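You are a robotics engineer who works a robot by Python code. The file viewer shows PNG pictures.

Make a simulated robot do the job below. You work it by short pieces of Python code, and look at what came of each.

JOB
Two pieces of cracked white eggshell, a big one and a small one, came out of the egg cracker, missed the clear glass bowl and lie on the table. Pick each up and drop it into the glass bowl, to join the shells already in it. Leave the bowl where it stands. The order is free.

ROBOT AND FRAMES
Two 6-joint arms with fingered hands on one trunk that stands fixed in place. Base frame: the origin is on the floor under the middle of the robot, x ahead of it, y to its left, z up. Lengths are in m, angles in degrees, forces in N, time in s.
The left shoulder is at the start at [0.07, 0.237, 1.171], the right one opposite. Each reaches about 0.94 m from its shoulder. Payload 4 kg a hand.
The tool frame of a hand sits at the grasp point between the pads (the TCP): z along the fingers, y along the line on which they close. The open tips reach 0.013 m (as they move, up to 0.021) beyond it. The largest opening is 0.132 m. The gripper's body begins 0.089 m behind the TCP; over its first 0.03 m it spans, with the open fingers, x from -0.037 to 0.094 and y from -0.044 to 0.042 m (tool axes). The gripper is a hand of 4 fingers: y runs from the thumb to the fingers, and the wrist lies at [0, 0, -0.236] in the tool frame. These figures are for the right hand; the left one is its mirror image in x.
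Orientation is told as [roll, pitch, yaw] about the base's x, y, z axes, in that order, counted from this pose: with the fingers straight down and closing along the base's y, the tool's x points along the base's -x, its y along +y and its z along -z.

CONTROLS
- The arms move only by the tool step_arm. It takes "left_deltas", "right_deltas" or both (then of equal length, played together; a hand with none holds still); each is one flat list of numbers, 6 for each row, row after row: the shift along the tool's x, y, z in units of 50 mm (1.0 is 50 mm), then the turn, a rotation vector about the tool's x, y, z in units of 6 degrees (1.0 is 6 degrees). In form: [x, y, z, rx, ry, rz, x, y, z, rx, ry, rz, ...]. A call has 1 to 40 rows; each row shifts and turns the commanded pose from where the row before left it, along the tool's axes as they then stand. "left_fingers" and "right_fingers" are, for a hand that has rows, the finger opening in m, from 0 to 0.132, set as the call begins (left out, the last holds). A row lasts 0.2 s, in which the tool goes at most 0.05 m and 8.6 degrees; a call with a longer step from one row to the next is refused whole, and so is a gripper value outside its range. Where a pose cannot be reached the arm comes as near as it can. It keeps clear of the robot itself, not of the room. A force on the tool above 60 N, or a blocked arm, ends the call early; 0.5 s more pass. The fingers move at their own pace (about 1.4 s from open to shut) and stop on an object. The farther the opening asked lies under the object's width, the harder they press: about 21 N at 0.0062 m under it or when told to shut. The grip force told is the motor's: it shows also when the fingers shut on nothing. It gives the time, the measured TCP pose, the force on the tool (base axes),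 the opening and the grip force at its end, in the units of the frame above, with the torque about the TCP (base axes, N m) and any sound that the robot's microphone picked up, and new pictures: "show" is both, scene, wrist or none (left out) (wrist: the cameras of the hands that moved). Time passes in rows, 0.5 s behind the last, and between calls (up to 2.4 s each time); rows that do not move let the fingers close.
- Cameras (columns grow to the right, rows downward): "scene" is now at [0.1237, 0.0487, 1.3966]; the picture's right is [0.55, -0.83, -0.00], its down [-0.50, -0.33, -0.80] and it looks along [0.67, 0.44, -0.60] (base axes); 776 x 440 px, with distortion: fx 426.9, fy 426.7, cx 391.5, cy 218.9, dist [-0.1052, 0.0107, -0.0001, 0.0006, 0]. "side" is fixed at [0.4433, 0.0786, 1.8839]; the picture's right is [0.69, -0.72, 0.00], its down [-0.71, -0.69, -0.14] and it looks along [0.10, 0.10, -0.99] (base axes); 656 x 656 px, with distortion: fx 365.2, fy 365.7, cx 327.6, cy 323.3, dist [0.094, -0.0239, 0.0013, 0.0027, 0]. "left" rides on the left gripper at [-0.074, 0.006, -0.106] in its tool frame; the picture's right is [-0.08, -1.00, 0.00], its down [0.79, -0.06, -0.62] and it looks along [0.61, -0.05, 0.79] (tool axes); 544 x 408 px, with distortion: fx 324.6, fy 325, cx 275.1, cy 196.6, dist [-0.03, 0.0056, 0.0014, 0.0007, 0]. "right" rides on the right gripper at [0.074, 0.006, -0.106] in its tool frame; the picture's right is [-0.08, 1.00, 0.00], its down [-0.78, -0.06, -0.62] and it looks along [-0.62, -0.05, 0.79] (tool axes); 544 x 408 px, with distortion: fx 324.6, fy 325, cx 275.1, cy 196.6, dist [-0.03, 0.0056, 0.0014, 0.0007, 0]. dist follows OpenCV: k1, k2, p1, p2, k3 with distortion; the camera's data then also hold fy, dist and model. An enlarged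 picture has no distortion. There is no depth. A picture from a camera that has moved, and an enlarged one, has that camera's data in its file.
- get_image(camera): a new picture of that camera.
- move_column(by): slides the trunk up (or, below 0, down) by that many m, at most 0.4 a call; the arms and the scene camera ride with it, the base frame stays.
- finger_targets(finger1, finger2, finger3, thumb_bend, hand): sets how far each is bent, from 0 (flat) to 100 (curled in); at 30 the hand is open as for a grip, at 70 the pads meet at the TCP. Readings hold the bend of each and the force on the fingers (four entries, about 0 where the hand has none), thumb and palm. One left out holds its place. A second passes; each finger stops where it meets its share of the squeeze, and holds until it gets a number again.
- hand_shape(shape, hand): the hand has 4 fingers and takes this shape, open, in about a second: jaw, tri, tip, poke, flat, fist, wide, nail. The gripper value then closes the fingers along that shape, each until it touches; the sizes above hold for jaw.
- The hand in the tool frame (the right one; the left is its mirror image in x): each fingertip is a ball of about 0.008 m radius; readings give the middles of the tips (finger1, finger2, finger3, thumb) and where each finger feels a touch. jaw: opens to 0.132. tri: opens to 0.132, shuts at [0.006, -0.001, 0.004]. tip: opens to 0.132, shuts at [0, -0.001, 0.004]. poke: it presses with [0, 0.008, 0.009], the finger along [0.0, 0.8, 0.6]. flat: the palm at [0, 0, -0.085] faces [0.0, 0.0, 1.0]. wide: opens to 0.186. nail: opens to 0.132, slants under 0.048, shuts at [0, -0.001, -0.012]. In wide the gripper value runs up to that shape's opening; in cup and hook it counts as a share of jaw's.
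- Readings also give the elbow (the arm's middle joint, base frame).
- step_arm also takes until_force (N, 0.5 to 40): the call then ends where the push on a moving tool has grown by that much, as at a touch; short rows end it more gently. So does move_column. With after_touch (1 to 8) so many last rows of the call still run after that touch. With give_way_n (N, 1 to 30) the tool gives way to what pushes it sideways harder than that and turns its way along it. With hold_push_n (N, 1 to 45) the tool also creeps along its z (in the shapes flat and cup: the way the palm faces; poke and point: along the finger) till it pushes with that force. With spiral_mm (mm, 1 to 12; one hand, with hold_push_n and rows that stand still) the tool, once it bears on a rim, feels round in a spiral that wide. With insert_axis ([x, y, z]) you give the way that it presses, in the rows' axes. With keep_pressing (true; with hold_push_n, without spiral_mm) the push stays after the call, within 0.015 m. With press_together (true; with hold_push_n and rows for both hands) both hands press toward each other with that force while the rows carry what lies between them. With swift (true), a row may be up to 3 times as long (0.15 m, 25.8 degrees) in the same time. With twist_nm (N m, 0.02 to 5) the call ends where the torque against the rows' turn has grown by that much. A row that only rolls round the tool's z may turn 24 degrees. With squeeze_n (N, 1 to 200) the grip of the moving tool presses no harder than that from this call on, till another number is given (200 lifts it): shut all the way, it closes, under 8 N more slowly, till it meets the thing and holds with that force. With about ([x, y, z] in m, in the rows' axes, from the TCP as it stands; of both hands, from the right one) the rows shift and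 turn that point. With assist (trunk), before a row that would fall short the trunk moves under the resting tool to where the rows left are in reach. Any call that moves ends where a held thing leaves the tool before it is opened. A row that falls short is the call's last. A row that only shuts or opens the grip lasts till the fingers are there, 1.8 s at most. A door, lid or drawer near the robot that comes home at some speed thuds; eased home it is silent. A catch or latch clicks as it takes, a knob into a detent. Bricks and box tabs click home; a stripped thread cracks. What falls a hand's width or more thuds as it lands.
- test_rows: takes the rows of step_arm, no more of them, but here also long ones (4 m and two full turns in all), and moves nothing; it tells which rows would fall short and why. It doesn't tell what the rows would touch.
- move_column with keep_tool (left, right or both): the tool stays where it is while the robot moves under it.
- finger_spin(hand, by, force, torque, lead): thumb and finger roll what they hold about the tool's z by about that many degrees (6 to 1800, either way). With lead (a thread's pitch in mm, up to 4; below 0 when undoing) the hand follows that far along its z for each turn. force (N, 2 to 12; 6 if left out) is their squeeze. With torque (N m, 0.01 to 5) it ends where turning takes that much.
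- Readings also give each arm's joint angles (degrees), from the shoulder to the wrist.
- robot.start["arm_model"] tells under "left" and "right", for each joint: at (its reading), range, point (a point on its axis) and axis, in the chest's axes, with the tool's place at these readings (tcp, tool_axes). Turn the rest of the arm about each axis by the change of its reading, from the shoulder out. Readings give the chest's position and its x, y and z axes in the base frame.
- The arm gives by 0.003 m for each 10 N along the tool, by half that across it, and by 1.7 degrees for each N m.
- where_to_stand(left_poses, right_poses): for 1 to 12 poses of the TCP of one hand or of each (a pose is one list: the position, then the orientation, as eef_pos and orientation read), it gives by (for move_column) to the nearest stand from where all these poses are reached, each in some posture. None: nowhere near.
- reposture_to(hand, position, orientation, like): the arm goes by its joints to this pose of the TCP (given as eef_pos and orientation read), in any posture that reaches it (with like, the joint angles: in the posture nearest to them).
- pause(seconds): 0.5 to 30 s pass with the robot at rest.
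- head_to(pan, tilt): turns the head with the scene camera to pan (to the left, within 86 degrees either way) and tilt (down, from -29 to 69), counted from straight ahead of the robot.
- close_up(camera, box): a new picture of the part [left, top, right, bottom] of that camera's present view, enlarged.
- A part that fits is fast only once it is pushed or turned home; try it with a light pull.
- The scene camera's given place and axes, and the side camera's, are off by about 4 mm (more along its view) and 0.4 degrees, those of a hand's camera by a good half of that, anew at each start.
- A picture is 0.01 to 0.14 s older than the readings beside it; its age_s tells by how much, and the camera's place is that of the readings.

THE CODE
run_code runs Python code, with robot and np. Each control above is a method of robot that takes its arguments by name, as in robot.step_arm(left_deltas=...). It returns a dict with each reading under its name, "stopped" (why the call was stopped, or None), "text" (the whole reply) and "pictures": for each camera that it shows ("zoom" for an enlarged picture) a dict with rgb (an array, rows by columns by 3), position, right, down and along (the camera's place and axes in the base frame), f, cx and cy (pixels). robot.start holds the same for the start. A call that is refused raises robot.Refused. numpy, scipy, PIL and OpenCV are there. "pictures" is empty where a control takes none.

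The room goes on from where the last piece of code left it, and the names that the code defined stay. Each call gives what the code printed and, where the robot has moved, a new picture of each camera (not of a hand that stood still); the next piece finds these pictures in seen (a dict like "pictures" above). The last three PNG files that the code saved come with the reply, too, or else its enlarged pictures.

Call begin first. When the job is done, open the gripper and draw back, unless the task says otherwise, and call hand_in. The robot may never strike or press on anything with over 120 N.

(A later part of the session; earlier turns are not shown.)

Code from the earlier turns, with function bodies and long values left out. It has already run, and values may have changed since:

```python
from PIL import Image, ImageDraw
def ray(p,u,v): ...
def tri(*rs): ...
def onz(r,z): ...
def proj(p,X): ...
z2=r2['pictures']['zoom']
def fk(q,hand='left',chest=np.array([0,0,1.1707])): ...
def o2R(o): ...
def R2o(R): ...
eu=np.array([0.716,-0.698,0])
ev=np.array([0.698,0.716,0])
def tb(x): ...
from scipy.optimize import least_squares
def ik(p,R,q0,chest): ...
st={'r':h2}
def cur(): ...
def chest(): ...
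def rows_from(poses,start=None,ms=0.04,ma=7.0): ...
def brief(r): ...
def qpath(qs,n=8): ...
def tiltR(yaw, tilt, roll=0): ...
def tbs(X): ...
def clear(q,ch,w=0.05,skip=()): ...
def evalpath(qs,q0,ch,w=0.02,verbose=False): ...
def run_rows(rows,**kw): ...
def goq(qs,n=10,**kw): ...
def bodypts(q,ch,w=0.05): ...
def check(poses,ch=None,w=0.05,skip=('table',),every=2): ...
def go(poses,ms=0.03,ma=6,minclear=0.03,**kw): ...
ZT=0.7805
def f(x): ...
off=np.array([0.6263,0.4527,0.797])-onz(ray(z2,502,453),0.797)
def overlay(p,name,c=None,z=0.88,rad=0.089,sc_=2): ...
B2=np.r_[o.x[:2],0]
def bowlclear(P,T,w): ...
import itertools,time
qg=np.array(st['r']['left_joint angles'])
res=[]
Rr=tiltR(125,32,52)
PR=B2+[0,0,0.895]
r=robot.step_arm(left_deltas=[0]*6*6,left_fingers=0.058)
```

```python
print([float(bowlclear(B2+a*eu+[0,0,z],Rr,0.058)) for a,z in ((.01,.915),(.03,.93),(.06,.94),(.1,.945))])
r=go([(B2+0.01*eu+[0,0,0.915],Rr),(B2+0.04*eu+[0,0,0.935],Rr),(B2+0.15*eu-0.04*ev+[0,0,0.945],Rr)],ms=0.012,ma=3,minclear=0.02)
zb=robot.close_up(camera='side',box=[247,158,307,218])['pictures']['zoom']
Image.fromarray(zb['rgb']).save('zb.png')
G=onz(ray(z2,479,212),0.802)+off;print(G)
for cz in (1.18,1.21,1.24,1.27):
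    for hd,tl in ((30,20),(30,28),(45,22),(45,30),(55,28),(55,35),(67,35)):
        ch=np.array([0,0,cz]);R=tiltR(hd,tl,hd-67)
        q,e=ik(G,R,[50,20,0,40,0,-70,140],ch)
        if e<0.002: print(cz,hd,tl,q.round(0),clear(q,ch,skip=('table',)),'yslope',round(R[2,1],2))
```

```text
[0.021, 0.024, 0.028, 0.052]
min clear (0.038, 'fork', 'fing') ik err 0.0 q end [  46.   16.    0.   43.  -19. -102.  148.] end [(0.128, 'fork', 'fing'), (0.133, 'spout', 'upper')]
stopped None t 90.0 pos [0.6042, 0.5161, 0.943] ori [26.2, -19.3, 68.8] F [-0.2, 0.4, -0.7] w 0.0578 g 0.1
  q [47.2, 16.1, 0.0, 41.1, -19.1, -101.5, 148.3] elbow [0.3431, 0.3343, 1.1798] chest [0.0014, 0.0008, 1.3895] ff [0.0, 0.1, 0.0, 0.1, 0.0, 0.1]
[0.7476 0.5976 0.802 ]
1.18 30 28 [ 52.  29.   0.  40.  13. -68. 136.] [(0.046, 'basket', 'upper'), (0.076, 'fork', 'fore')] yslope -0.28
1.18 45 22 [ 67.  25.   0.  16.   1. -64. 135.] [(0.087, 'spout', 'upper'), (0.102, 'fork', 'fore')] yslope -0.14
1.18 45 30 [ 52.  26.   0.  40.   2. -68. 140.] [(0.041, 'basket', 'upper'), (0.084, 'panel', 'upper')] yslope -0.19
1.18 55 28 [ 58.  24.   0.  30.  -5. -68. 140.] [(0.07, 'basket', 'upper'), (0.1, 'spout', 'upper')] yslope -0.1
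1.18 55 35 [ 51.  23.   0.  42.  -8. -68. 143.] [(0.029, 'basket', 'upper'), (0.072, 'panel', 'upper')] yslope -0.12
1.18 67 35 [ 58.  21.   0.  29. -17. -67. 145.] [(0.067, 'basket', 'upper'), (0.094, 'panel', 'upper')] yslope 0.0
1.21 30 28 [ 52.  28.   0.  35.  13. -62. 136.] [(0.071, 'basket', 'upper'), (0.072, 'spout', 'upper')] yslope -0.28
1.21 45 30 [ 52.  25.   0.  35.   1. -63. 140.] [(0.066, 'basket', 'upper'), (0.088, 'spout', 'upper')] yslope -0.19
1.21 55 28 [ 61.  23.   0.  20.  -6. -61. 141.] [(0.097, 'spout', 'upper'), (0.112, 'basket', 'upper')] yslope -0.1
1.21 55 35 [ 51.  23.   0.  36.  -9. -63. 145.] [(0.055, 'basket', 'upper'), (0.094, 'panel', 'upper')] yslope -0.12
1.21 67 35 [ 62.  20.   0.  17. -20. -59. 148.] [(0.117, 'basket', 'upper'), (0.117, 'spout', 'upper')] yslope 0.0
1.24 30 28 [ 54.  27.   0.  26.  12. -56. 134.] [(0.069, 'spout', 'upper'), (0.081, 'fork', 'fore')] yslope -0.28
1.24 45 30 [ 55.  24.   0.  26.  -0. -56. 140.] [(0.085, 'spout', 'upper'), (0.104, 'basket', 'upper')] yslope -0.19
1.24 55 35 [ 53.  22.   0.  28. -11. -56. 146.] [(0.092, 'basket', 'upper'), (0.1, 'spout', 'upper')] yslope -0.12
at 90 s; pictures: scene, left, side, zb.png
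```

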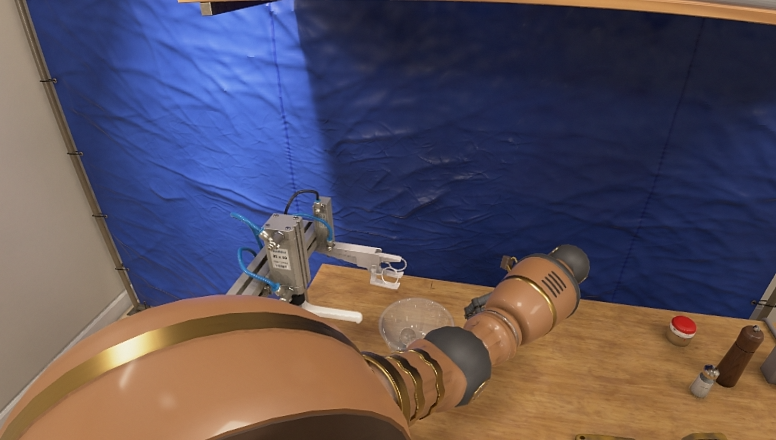

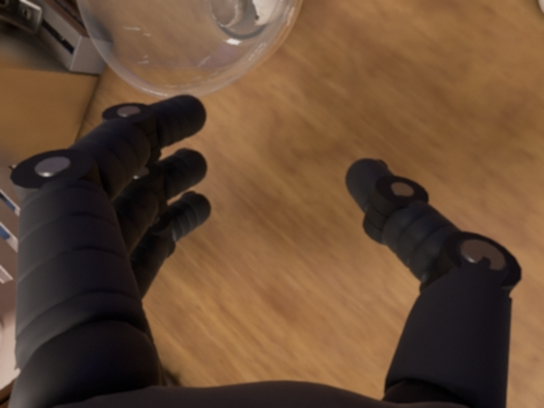

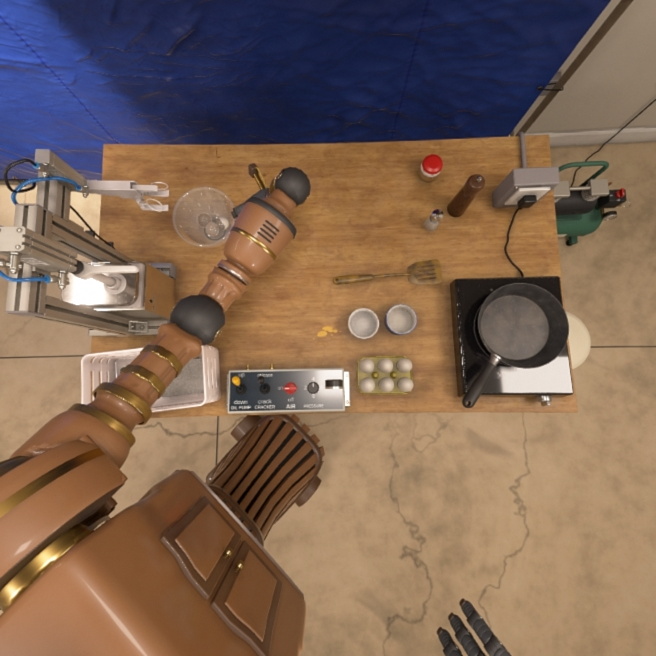

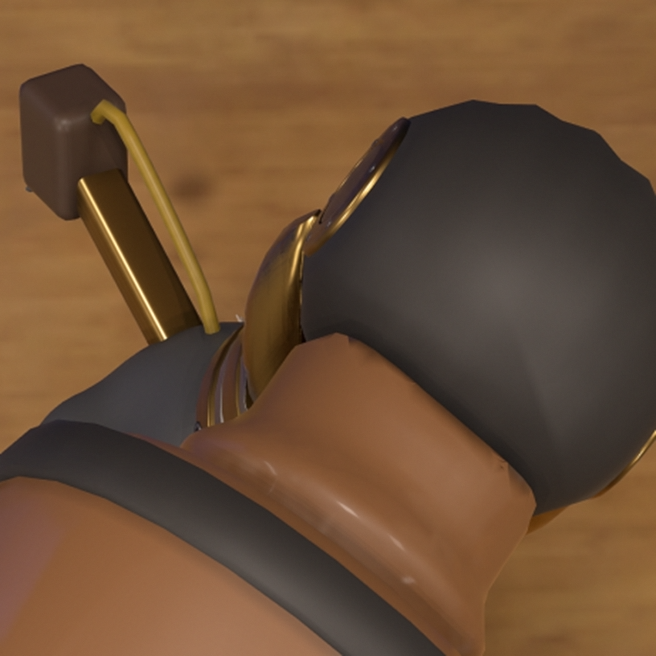

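```python
Rb=tiltR(57,29,-10)
Pup=G+[-0.005,-0.008,0.28]
r=go([((0.66,0.52,1.0),tiltR(85,28,15)),(Pup,Rb)],ms=0.025,ma=5,left_fingers=0.08)
q=np.array(r['left_joint angles'])
cs=[clear(q,chest()-[0,0,d],skip=('table',))[0] for d in np.linspace(0,0.19,6)];print(cs)
if min(cs)[0]>0.03:
    r=robot.move_column(by=-0.19);brief(r)
```

```text
min clear (0.104, 'spout', 'upper') ik err 0.0 q end [ 56.  24.   0.  46.  -4. -82. 139.] end [(0.118, 'spout', 'upper'), (0.159, 'fork', 'fore')]
stopped None t 92.5 pos [0.7433, 0.5889, 1.083] ori [-5.2, -28.4, 68.5] F [-1.3, 1.4, -0.9] w 0.0786 g 0.0
  q [57.2, 24.2, 0.0, 44.5, -5.1, -81.3, 138.9] elbow [0.3628, 0.3842, 1.2409] chest [0.0014, 0.0008, 1.3894] ff [0.0, 0.0, 0.0, 0.1, 0.0, 0.1]
[(0.124, 'spout', 'upper'), (0.103, 'spout', 'upper'), (0.089, 'spout', 'upper'), (0.085, 'spout', 'upper'), (0.086, 'spout', 'upper'), (0.083, 'basket', 'upper')]
stopped None t 95.4 pos [0.7451, 0.589, 0.8934] ori [-5.4, -28.5, 68.6] F [0.1, -0.2, 0.9] w 0.0786 g 0.1
  q [57.0, 24.2, 0.0, 44.7, -5.1, -81.2, 139.0] elbow [0.3584, 0.384, 1.0491] chest [-0.0, 0.0004, 1.201] ff [0.1, 0.0, 0.1, 0.0, 0.1, 0.0]
at 95 s; pictures: scene, right, left, side
```

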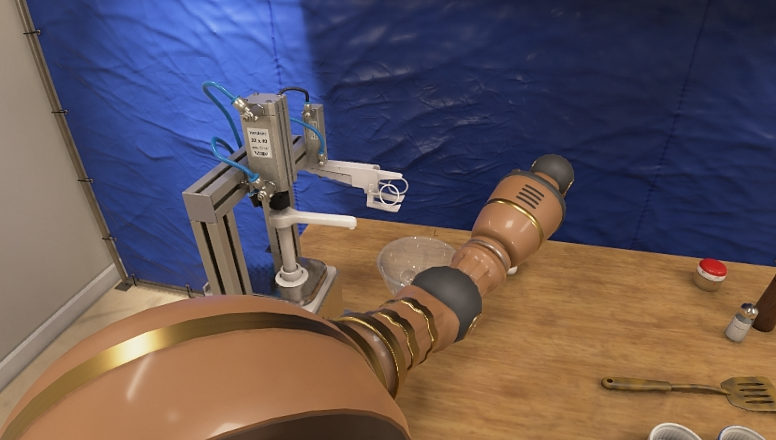

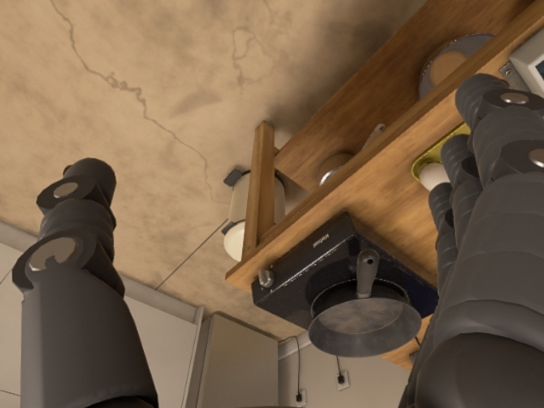

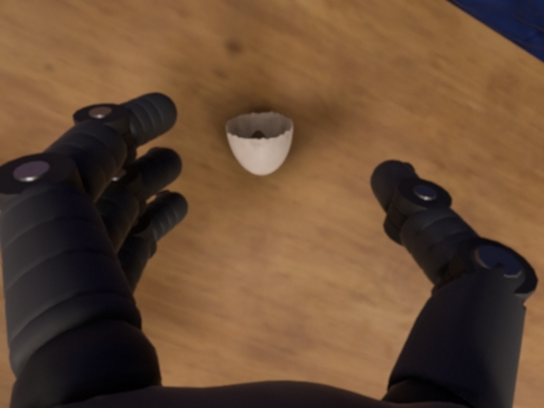

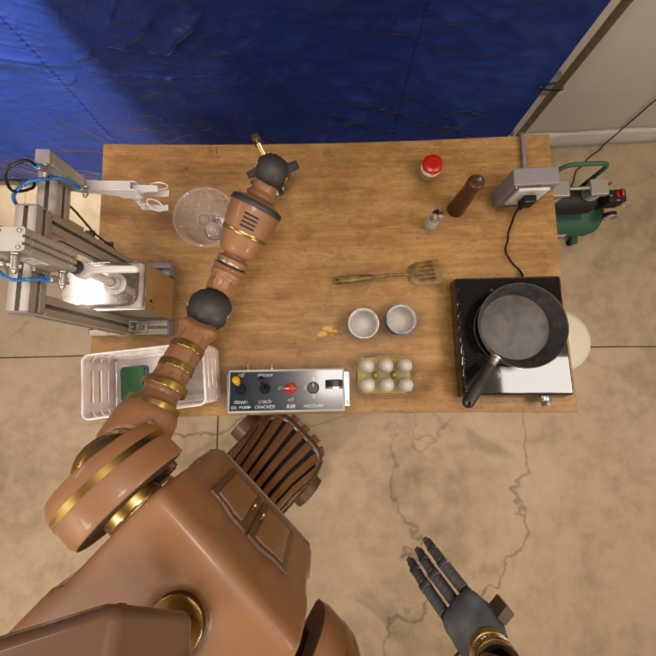

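```python
za=robot.close_up(camera='left',box=[200,95,320,185])['pictures']['zoom'];Image.fromarray(za['rgb']).save('za.png')
p,R=cur()
hd=np.array([np.cos(np.radians(67)),np.sin(np.radians(67)),0]);lat=np.array([-hd[1],hd[0],0])
r=go([(G-0.03*hd-0.028*lat+[0,0,0.07],Rb)],ms=0.012)
Lb=robot.get_image(camera='left')['pictures']['left']
u,v=proj(Lb,G+[0.003,0,0])[0];print(u,v)
zb=robot.close_up(camera='left',box=[int(u-70),int(v-52),int(u+70),int(v+53)])['pictures']['zoom'];Image.fromarray(zb['rgb']).save('zb.png')
```

```text
min clear (0.088, 'basket', 'upper') ik err 0.0 q end [ 58.  21.   0.  40.  -8. -78. 142.] end [(0.088, 'basket', 'upper'), (0.113, 'spout', 'upper')]
stopped None t 96.6 pos [0.7609, 0.5585, 0.871] ori [-5.2, -28.5, 68.1] F [-0.5, -0.5, 0.1] w 0.0786 g 0.1
  q [58.4, 20.7, 0.0, 39.8, -8.2, -77.7, 141.2] elbow [0.3705, 0.3614, 1.0547] chest [0.0003, 0.0007, 1.2009] ff [0.1, 0.1, 0.0, 0.0, 0.1, 0.0]
221.84658287102894 110.0969493554132
at 97 s; pictures: scene, left, side, za.png, zb.png
```

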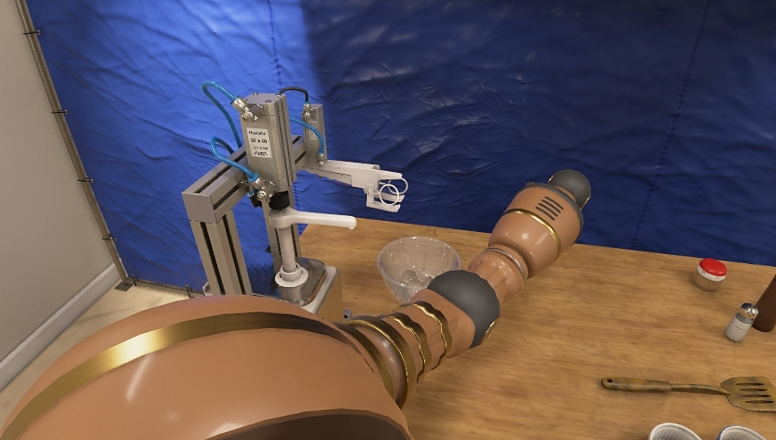

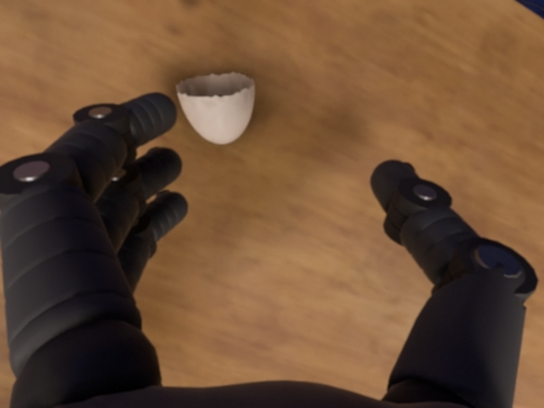

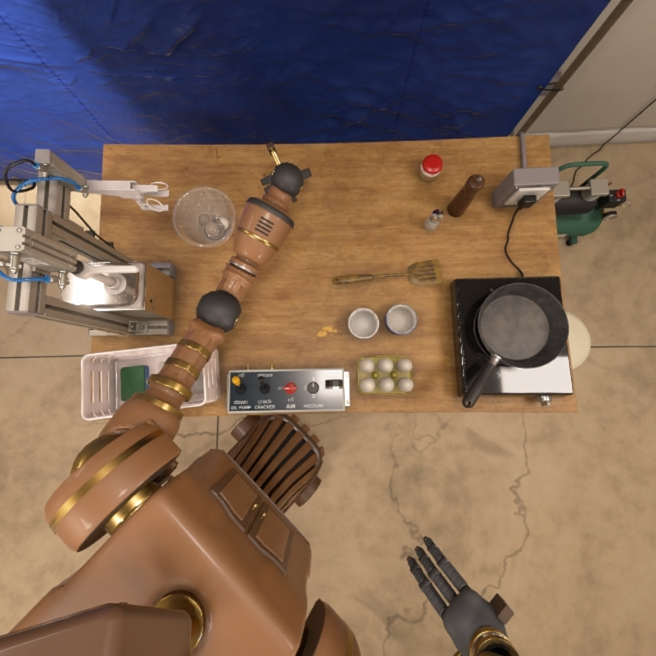

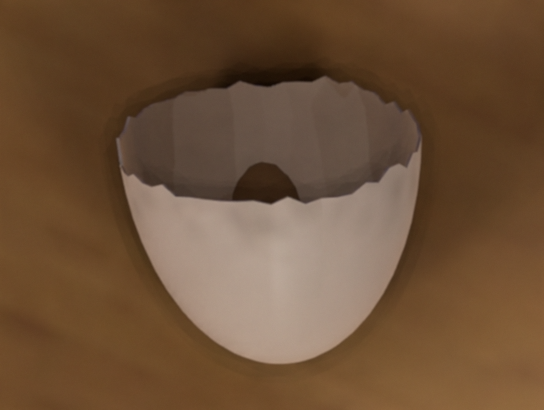

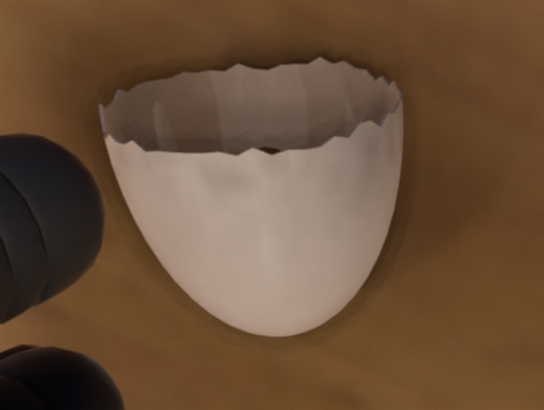

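```python
P=[]
for n,a,b in [('top',(287,198),(252,149)),('botA',(240,81),(238,64)),('botB',(326,76),(320,58)),('left',(117,140),(100,104)),('leftup',(162,185),(133,141)),('rightup',(400,164),(369,121)),('rightlow',(394,101),(381,77)),('leftlow',(128,117),(119,90)),('tip',(280,363),(280,337))]:
    x,e=tri(ray(za,*a),ray(zb,*b));print(n,x,np.round(e,4),'along/lat',round((x-G)@hd,4),round((x-G)@lat,4));P.append(x)
P=np.array(P);rim=P[:-1];c=rim.mean(0);n=np.linalg.svd(rim-c)[2][2];n*=np.sign(n@hd)
e1=np.cross(n,[0,0,1]);e1/=np.linalg.norm(e1);e2=np.cross(n,e1)
o=least_squares(lambda x:np.hypot((rim-c)@e1-x[0],(rim-c)@e2-x[1])-x[2],[0,0,.02])
C=c+o.x[0]*e1+o.x[1]*e2;print('centre',C,'r',o.x[2],'axis',n,np.degrees(np.arctan2(n[1],n[0])),np.degrees(np.arcsin(n[2])),'len',(C-P[-1])@n)
```

```text
top [0.7514 0.6039 0.8239] [0.0012 0.0012] along/lat 0.0073 -0.001
botA [0.754  0.6226 0.7831] [0.0012 0.0012] along/lat 0.0255 0.0039
botB [0.7667 0.6187 0.786 ] [0.0013 0.0013] along/lat 0.0268 -0.0093
left [0.733  0.6196 0.8045] [0.0009 0.0009] along/lat 0.0145 0.022
leftup [0.7366 0.6112 0.8167] [0.0011 0.0011] along/lat 0.0082 0.0155
rightup [0.7679 0.6027 0.8189] [0.0013 0.0013] along/lat 0.0126 -0.0166
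rightlow [0.774  0.6113 0.7951] [0.0014 0.0014] along/lat 0.0229 -0.0189
leftlow [0.7356 0.6226 0.7947] [0.0011 0.0011] along/lat 0.0183 0.0209
tip [0.7442 0.5798 0.7942] [0.001 0.001] along/lat -0.0177 -0.0037
centre [0.7542 0.6132 0.8037] r 0.0223720411892162 axis [0.2438 0.8746 0.419 ] 74.42139238729868 24.772395901196802 len 0.03560491430063733
at 97 s; pictures: none, as the robot has not moved
```

```python
r=robot.hand_shape(shape='tip',hand='left');brief(r);print(r['left_fingertips'],r['left_bend'])
r=robot.step_arm(left_deltas=[0]*6*3,left_fingers=0.07);brief(r);print(r['left_fingertips'],r['left_bend'])
tips=np.array(r['left_fingertips'])
for cz in (1.17,1.2):
    for hd_,tl in ((57,29),(62,30),(67,33),(74,37)):
        ch=np.array([0,0,cz]);R=tiltR(hd_,tl,hd_-73)
        Pg=C-0.009*n+[0,0,0.002]-R@[0,-.001,.0045]
        q,e=ik(Pg,R,[50,20,0,40,0,-70,140],ch)
        print(cz,hd_,tl,q.round(0),round(e,3),clear(q,ch,skip=('table',))[0],'yslope',round(R[2,1],2),'tips over table',(Pg+tips@R.T)[:,2]-ZT-.008)
```

```text
stopped None t 97.5 pos [0.7618, 0.5591, 0.8722] ori [-5.2, -28.5, 68.1] F [0.3, 0.5, 0.3] w 0.1306 g 0.0
  q [58.4, 20.7, 0.0, 39.7, -8.1, -77.7, 141.2] elbow [0.3705, 0.3614, 1.0547] chest [0.0002, 0.0007, 1.2009] ff [0.0, 0.1, 0.0, 0.0, 0.0, 0.0]
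[[-0.0235, 0.0984, -0.0088], [0.0004, 0.0732, 0.0043], [0.0225, 0.0986, -0.0082], [0.0003, -0.0727, 0.0051]] [6.0, 30.0, 6.0, 31.0]
stopped None t 100.0 pos [0.7619, 0.559, 0.8722] ori [-5.2, -28.5, 68.1] F [-0.3, -0.2, -0.7] w 0.0705 g 0.1
  q [58.4, 20.7, 0.0, 39.7, -8.2, -77.7, 141.2] elbow [0.3705, 0.3614, 1.0547] chest [0.0002, 0.0008, 1.2009] ff [0.0, 0.0, 0.0, 0.1, 0.0, 0.1]
[[-0.023, 0.1005, -0.0117], [-0.0002, 0.0429, 0.0046], [0.0229, 0.1005, -0.0101], [-0.0003, -0.0448, 0.0036]] [2.0, 49.0, 2.0, 48.0]
1.17 57 29 [ 60.  24.   0.  30.  -6. -69. 146.] 0.0 (0.068, 'basket', 'upper') yslope -0.13 tips over table [0.0248 0.0076 0.002  0.0202]
1.17 62 30 [ 62.  23.   0.  26. -11. -68. 147.] 0.0 (0.078, 'basket', 'upper') yslope -0.1 tips over table [0.0291 0.0093 0.0052 0.0185]
1.17 67 33 [ 62.  21.   0.  25. -16. -67. 149.] 0.0 (0.079, 'basket', 'upper') yslope -0.06 tips over table [0.0337 0.011  0.0075 0.0169]
1.17 74 37 [ 69.  19.   0.  10. -27. -62. 155.] 0.003 (0.116, 'basket', 'upper') yslope 0.01 tips over table [0.0413 0.0139 0.0124 0.0139]
1.2 57 29 [ 62.  23.   0.  20.  -8. -62. 147.] 0.0 (0.098, 'spout', 'upper') yslope -0.13 tips over table [0.0248 0.0076 0.002  0.0202]
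1.2 62 30 [ 68.  22.   0.  10. -14. -58. 149.] 0.004 (0.108, 'spout', 'upper') yslope -0.1 tips over table [0.0291 0.0093 0.0052 0.0185]
1.2 67 33 [ 67.  21.   0.  10. -20. -58. 153.] 0.008 (0.116, 'spout', 'upper') yslope -0.06 tips over table [0.0337 0.011  0.0075 0.0169]
1.2 74 37 [ 67.  19.   0.  10. -27. -59. 157.] 0.032 (0.126, 'spout', 'upper') yslope 0.01 tips over table [0.0413 0.0139 0.0124 0.0139]
at 100 s; pictures: scene, left, side
```

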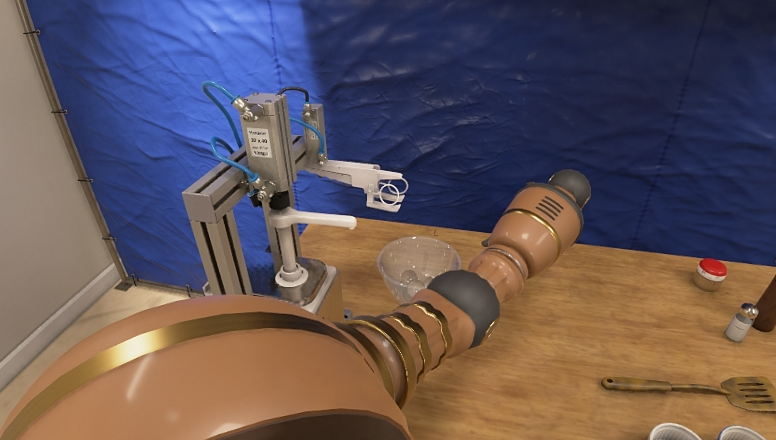

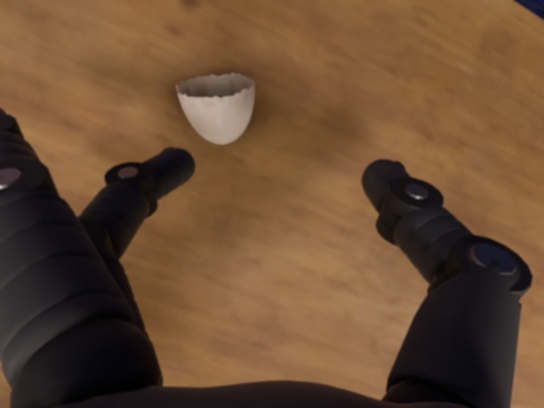

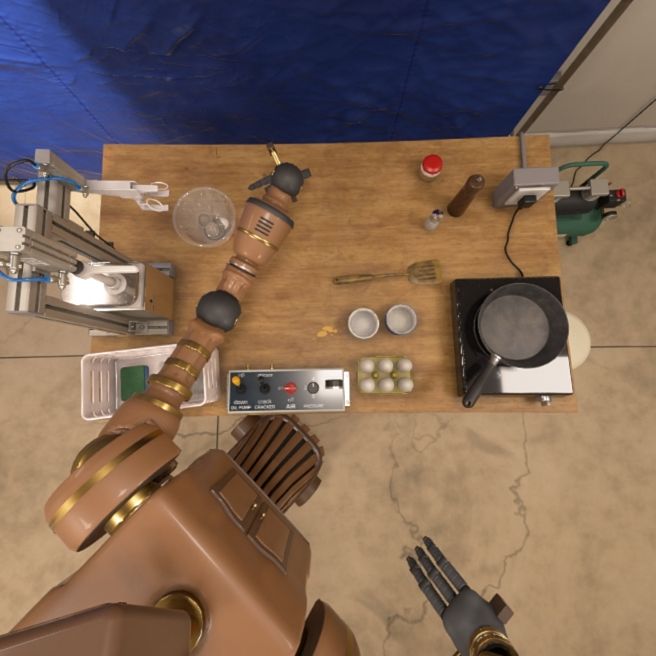

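```python
Rb=tiltR(65,33,-8)
Pg=C-0.009*n+[0,0,0.001]-Rb@[0,-.001,.0045];print(Pg,(Pg+tips@Rb.T)[:,2]-ZT-.008)
r=go([(Pg+[0,0,0.078],Rb)],ms=0.012,ma=3)
q=np.array(r['left_joint angles']);cs=clear(q,chest()-[0,0,0.03],skip=('table',));print(cs)
if cs[0][0]>0.03:
    r=robot.move_column(by=-0.03);brief(r)
def showpts(p,X,name,sc_=2):
    im=Image.fromarray(p['rgb']).resize((p['rgb'].shape[1]*sc_,p['rgb'].shape[0]*sc_),Image.BICUBIC);d=ImageDraw.Draw(im)
    for u,v in (proj(p,X)+.5)*sc_: d.ellipse([u-2,v-2,u+2,v+2],fill='red')
    im.save(name)
a=np.linspace(0,2*np.pi,20,endpoint=False)
ring=np.vstack([C+0.0224*(np.outer(np.cos(a),e1)+np.outer(np.sin(a),e2)),C-0.0356*n,C-0.009*n])
showpts(robot.get_image(camera='left')['pictures']['left'],ring,'o1.png')
```

```text
[0.75   0.6034 0.8046] [0.0307 0.0091 0.0046 0.0167]
min clear (0.096, 'basket', 'upper') ik err 0.0 q end [ 60.  23.   0.  37. -13. -76. 146.] end [(0.096, 'basket', 'upper'), (0.1, 'spout', 'upper')]
stopped None t 101.2 pos [0.7499, 0.6039, 0.883] ori [-5.6, -32.5, 74.5] F [0.6, 0.7, -0.7] w 0.0705 g 0.0
  q [59.2, 22.8, 0.0, 37.8, -12.3, -76.0, 145.9] elbow [0.3699, 0.3764, 1.0598] chest [0.0001, -0.0001, 1.2002] ff [0.0, 0.0, 0.1, 0.0, 0.0, 0.0]
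[(0.064, 'basket', 'upper'), (0.094, 'panel', 'upper')]
stopped None t 102.3 pos [0.7479, 0.6028, 0.8518] ori [-5.6, -32.5, 74.5] F [0.2, 0.0, 0.1] w 0.0705 g 0.1
  q [59.0, 22.8, 0.0, 38.1, -12.2, -76.0, 145.9] elbow [0.3702, 0.3762, 1.0302] chest [-0.0002, -0.0006, 1.1709] ff [0.0, 0.1, 0.0, 0.0, 0.0, 0.1]
at 102 s; pictures: scene, right, left, side, o1.png
```

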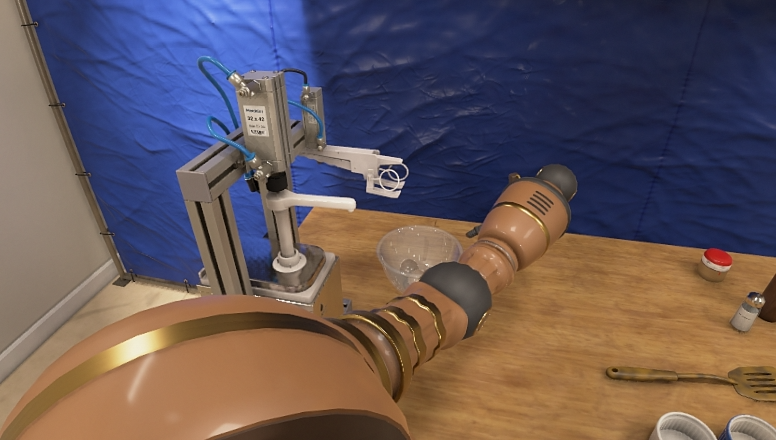

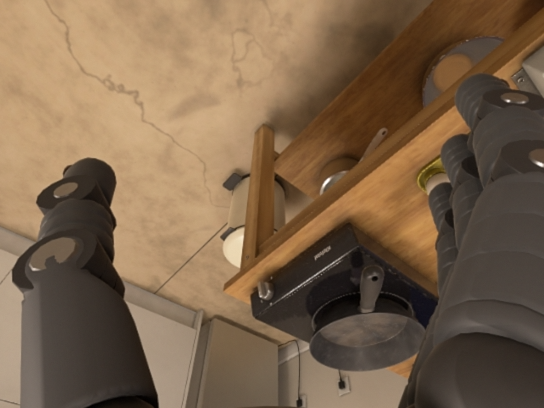

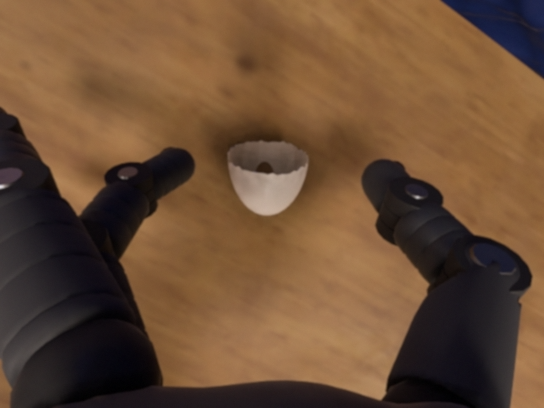

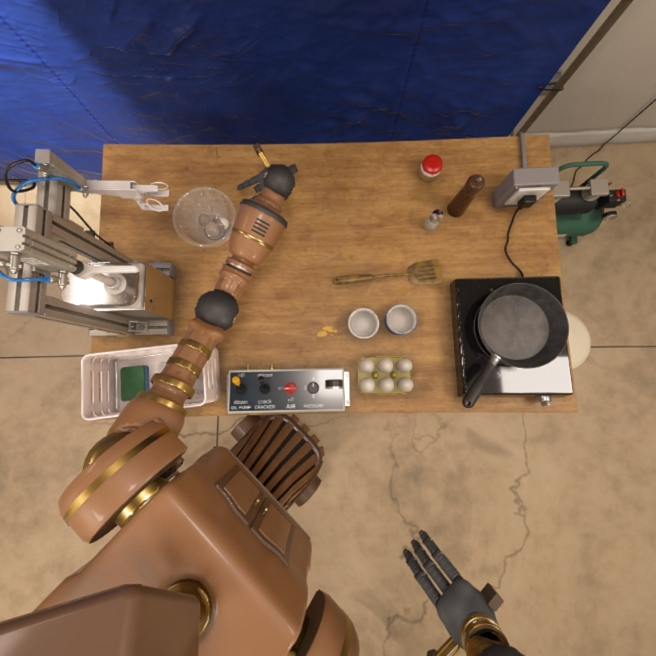

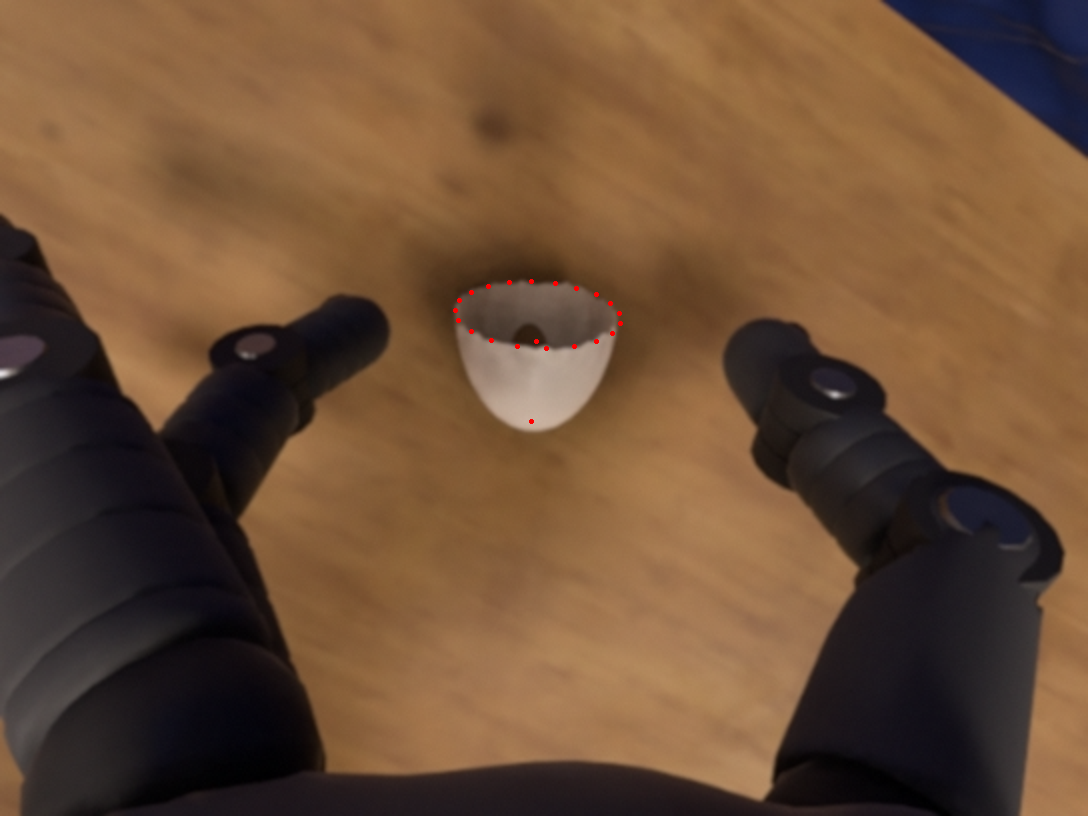

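```python
r=go([(Pg+[0,0,0.022],Rb)],ms=0.005)
Image.fromarray(robot.get_image(camera='left')['pictures']['left']['rgb']).save('a.png')
r=go([(Pg,Rb)],ms=0.003,until_force=3)
showpts(robot.get_image(camera='left')['pictures']['left'],ring,'o1.png')
p,R=cur();print('grasp point in tool',R.T@(C-0.009*n-p),'axis in tool',R.T@n)
```

```text
min clear (0.068, 'basket', 'upper') ik err 0.0 q end [ 60.  22.   0.  32. -14. -71. 148.] end [(0.068, 'basket', 'upper'), (0.096, 'panel', 'upper')]
stopped None t 103.8 pos [0.7514, 0.6039, 0.8267] ori [-5.0, -32.6, 74.8] F [0.3, 0.6, 0.3] w 0.0705 g 0.0
  q [60.4, 22.0, 0.0, 31.5, -14.1, -71.4, 147.9] elbow [0.3736, 0.3703, 1.0344] chest [0.0005, -0.0008, 1.1708] ff [0.0, 0.0, 0.1, 0.0, 0.0, 0.0]
min clear (0.07, 'basket', 'upper') ik err 0.0 q end [ 60.  22.   0.  28. -14. -68. 149.] end [(0.07, 'basket', 'upper'), (0.096, 'panel', 'upper')]
stopped None t 105.8 pos [0.7505, 0.602, 0.8052] ori [-4.8, -32.6, 74.0] F [0.1, 0.1, 0.3] w 0.0705 g 0.1
  q [59.7, 21.8, 0.0, 29.1, -14.2, -68.5, 148.5] elbow [0.3731, 0.3682, 1.0319] chest [0.0005, -0.0009, 1.1708] ff [0.1, 0.0, 0.0, 0.0, 0.0, 0.1]
grasp point in tool [-0.0002  0.      0.0064] axis in tool [-0.9907  0.018   0.1351]
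at 106 s; pictures: scene, left, side, a.png, o1.png
```

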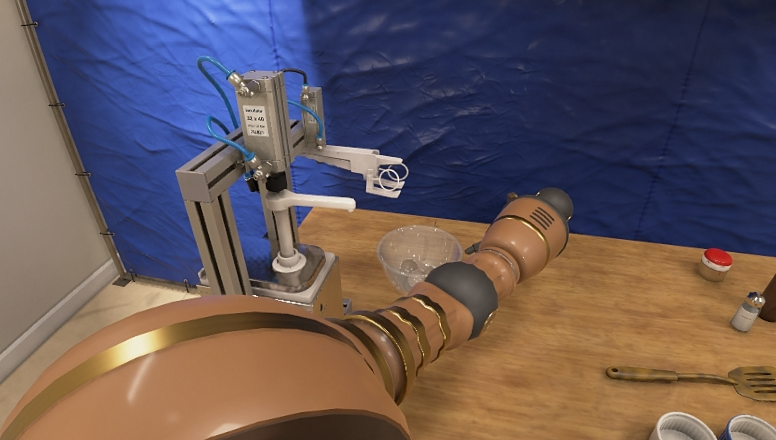

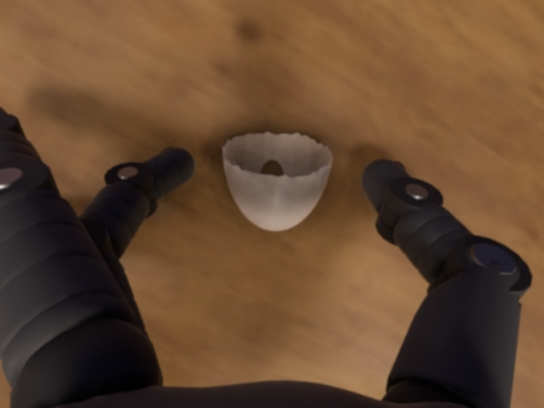

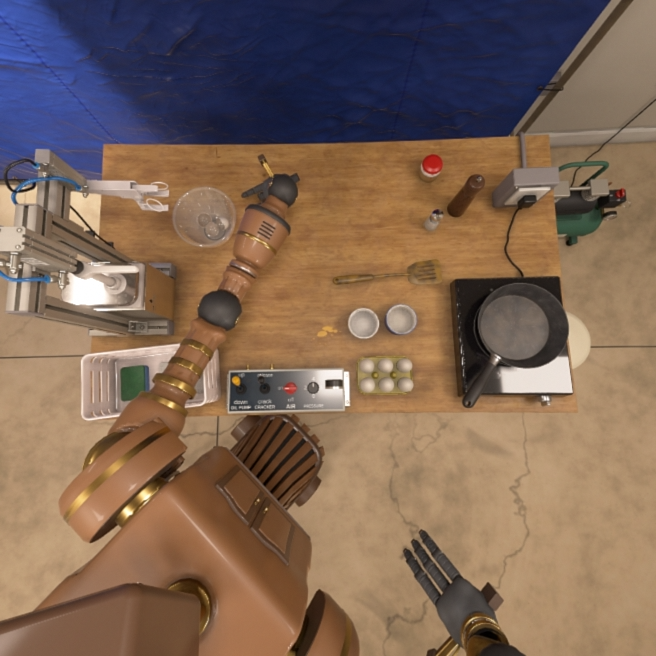

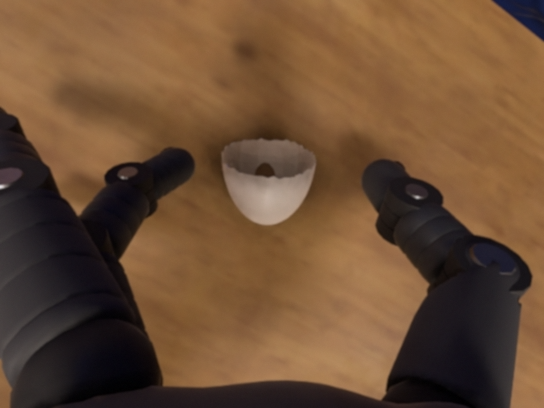

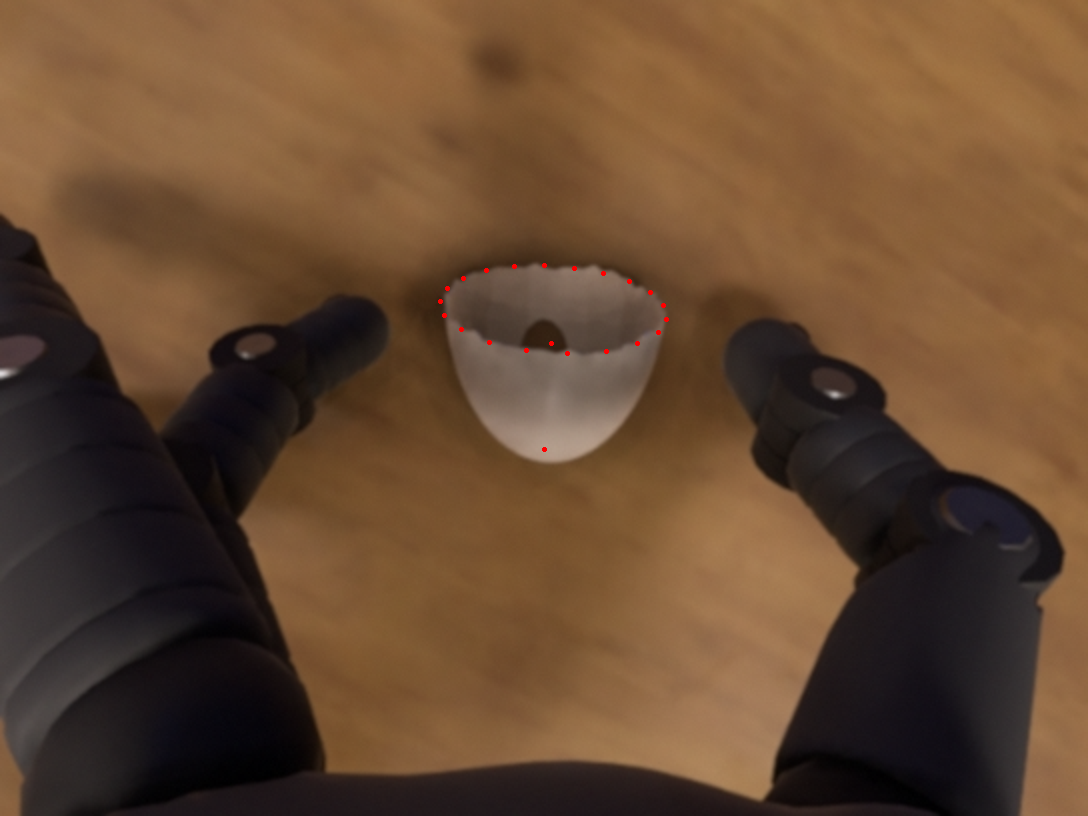

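```python
r=robot.step_arm(left_deltas=[0,0,0.02,0,0,0]*2+[0]*6*2,left_fingers=0.054,squeeze_n=1.5);brief(r)
r=robot.step_arm(left_deltas=[0]*6*8,left_fingers=0.0,squeeze_n=1.5);brief(r)
print(r['left_fingertips'],r['left_bend'])
```

```text
stopped None t 107.4 pos [0.7512, 0.6038, 0.8034] ori [-4.8, -32.6, 74.0] F [0.1, 0.1, 0.3] w 0.054 g 0.0
  q [60.5, 21.8, 0.0, 27.4, -14.5, -67.4, 148.6] elbow [0.3752, 0.3702, 1.0341] chest [0.0005, -0.0008, 1.1708] ff [0.0, 0.0, 0.0, 0.0, 0.0, 0.1]
stopped None t 110.0 pos [0.7513, 0.6038, 0.8036] ori [-4.8, -32.6, 74.0] F [-0.5, 0.4, -0.1] w 0.0383 g 1.4
  q [60.5, 21.8, 0.0, 27.4, -14.5, -67.4, 148.6] elbow [0.3752, 0.3702, 1.0341] chest [0.0005, -0.0008, 1.1708] ff [0.0, 1.3, 0.0, 0.0, 1.3, 0.0]
  ! left_touch: [-, [-0.0012, 0.019, 0.0038], -, [-0.0014, -0.0194, 0.005]]
[[-0.0231, 0.0966, -0.008], [-0.0003, 0.0272, 0.0047], [0.0235, 0.0996, -0.0093], [0.0005, -0.0299, 0.0042]] [7.0, 59.0, 4.0, 58.0]
at 110 s; pictures: scene, left, side
```

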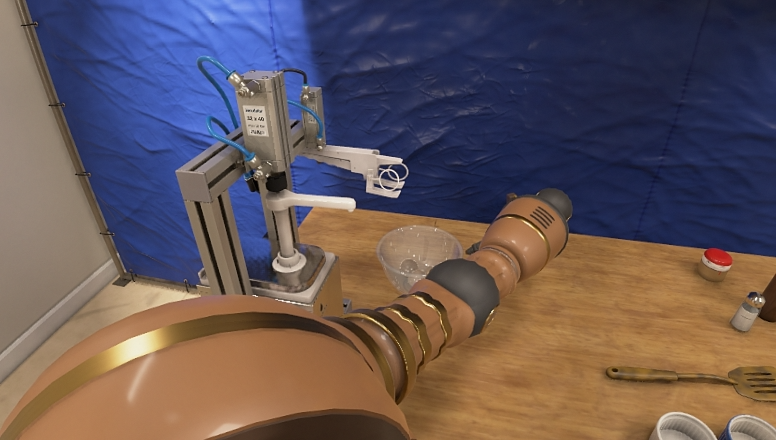

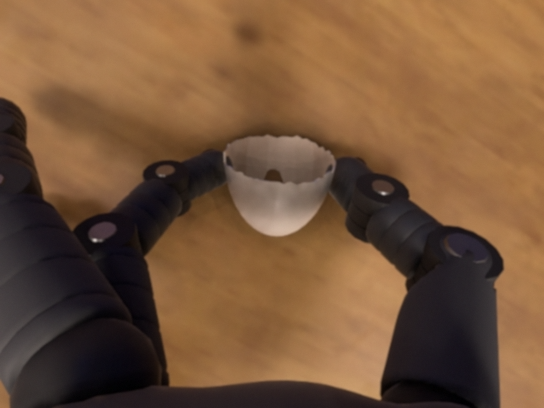

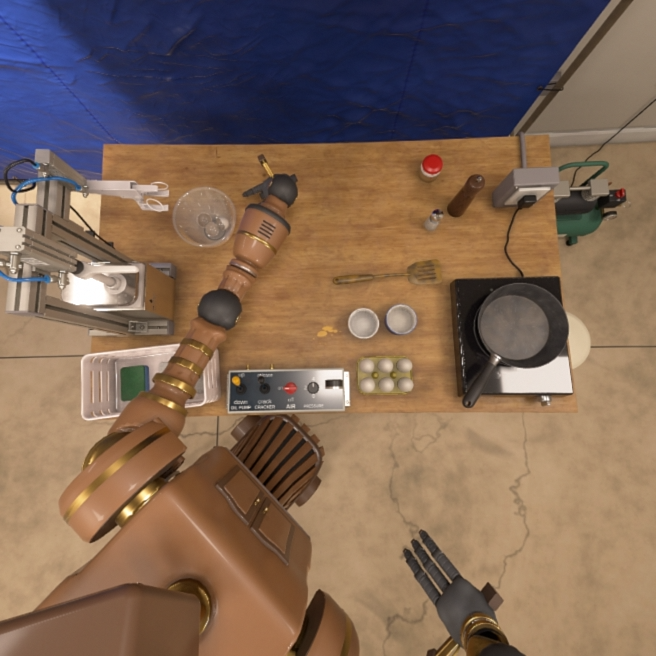

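```python
p,R=cur()
r=go([(p+[0,0,0.03],Rb)],ms=0.004)
print(r['left_fingertips'],r['left_bend'])
```

```text
min clear (0.07, 'basket', 'upper') ik err 0.0 q end [ 60.  22.   0.  33. -14. -72. 147.] end [(0.07, 'basket', 'upper'), (0.097, 'panel', 'upper')]
stopped None t 111.9 pos [0.7499, 0.6028, 0.8347] ori [-5.4, -32.5, 75.0] F [-0.7, 0.0, 0.3] w 0.0383 g 1.7
  q [59.3, 22.4, 0.0, 34.6, -13.0, -73.1, 147.4] elbow [0.3697, 0.3712, 1.0305] chest [0.0004, -0.0008, 1.1708] ff [0.0, 1.3, 0.0, 0.0, 1.3, 0.0]
  ! left_touch: [-, [-0.0006, 0.0205, 0.0042], -, [-0.0011, -0.0206, 0.0053]]
[[-0.0231, 0.0966, -0.008], [-0.0003, 0.0272, 0.0047], [0.0235, 0.0996, -0.0093], [0.0005, -0.0299, 0.0042]] [7.0, 59.0, 4.0, 58.0]
at 112 s; pictures: scene, left, side
```

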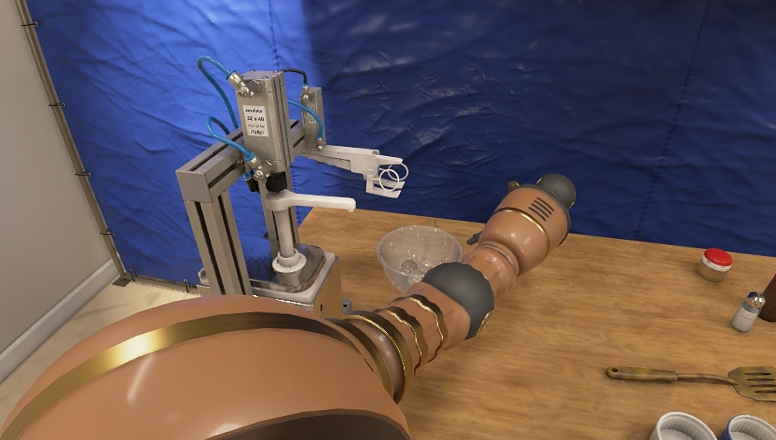

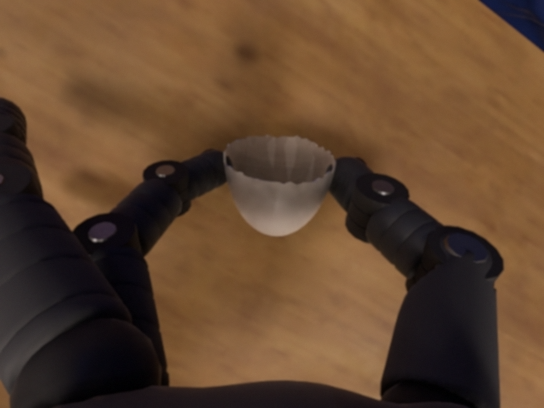

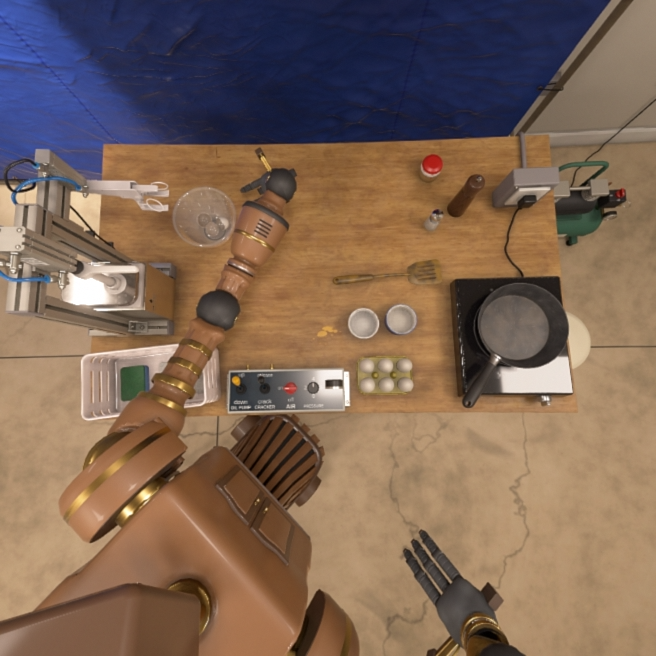

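```python
_bp=bodypts
def bodypts(q,ch,w=0.05):
    out=_bp(q,ch,w);P,T,_=fk(q,chest=ch)
    if st['r']['left_shape']=='tip':
        for x in (-.023,.023):
            out.append(('idle',P+T@[x,.1,-.01],.01));out.append(('idle',P+T@[x,.075,-.05],.015))
    return out
r=robot.move_column(by=0.11);brief(r)
r=go([(B2+0.17*eu-0.02*ev+[0,0,0.945],Rr)],ms=0.01,ma=2.5)
if r and r['stopped'] is None:
    p,R=cur();q,e=ik(p,R,r['left_joint angles'],np.array([0,0,1.3895]));print(q,e)
    if e<0.002 and q[3]>15:
        r=robot.move_column(by=1.3895-chest()[2],keep_tool='left');brief(r)
```

```text
stopped None t 113.8 pos [0.7512, 0.6035, 0.9416] ori [-5.4, -32.5, 75.0] F [0.8, 0.0, 0.1] w 0.0383 g 1.3
  q [59.2, 22.4, 0.0, 34.8, -12.9, -73.2, 147.3] elbow [0.3691, 0.3724, 1.1365] chest [0.0005, -0.0004, 1.2801] ff [0.0, 1.3, 0.0, 0.0, 1.3, 0.0]
  ! left_touch: [-, [-0.0011, 0.0198, 0.004], -, [-0.0008, -0.0209, 0.0052]]
min clear (0.101, 'fork', 'idle') ik err 0.0 q end [  55.   16.    0.   45.  -22. -111.  142.] end [(0.101, 'fork', 'idle'), (0.132, 'spout', 'upper')]
stopped None t 117.2 pos [0.6305, 0.5145, 0.9461] ori [26.4, -19.1, 68.5] F [0.4, 0.5, 0.5] w 0.0383 g 1.3
  q [54.9, 16.5, 0.0, 45.8, -22.3, -112.1, 141.9] elbow [0.368, 0.3381, 1.1099] chest [0.0001, -0.0002, 1.2802] ff [0.0, 1.3, 0.0, 0.0, 1.3, 0.0]
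  ! left_touch: [-, [-0.0008, 0.02, 0.0041], -, [-0.0016, -0.0205, 0.0046]]
[ 59.2018  14.6466   0.      19.3166 -22.2486 -91.9073 151.2889] 3.6932054823015324e-10
stopped None t 119.3 pos [0.6295, 0.5148, 0.9458] ori [26.4, -19.1, 68.5] F [0.5, -0.4, -0.1] w 0.0383 g 1.5
  q [57.7, 14.8, 0.0, 22.5, -21.9, -93.4, 150.7] elbow [0.3804, 0.3261, 1.2316] chest [0.0003, -0.0015, 1.3882] ff [0.0, 1.3, 0.0, 0.0, 1.3, 0.1]
  ! left_touch: [-, [-0.0011, 0.0201, 0.0039], -, [-0.0012, -0.0215, 0.0045]]
at 119 s; pictures: scene, right, left, side
```

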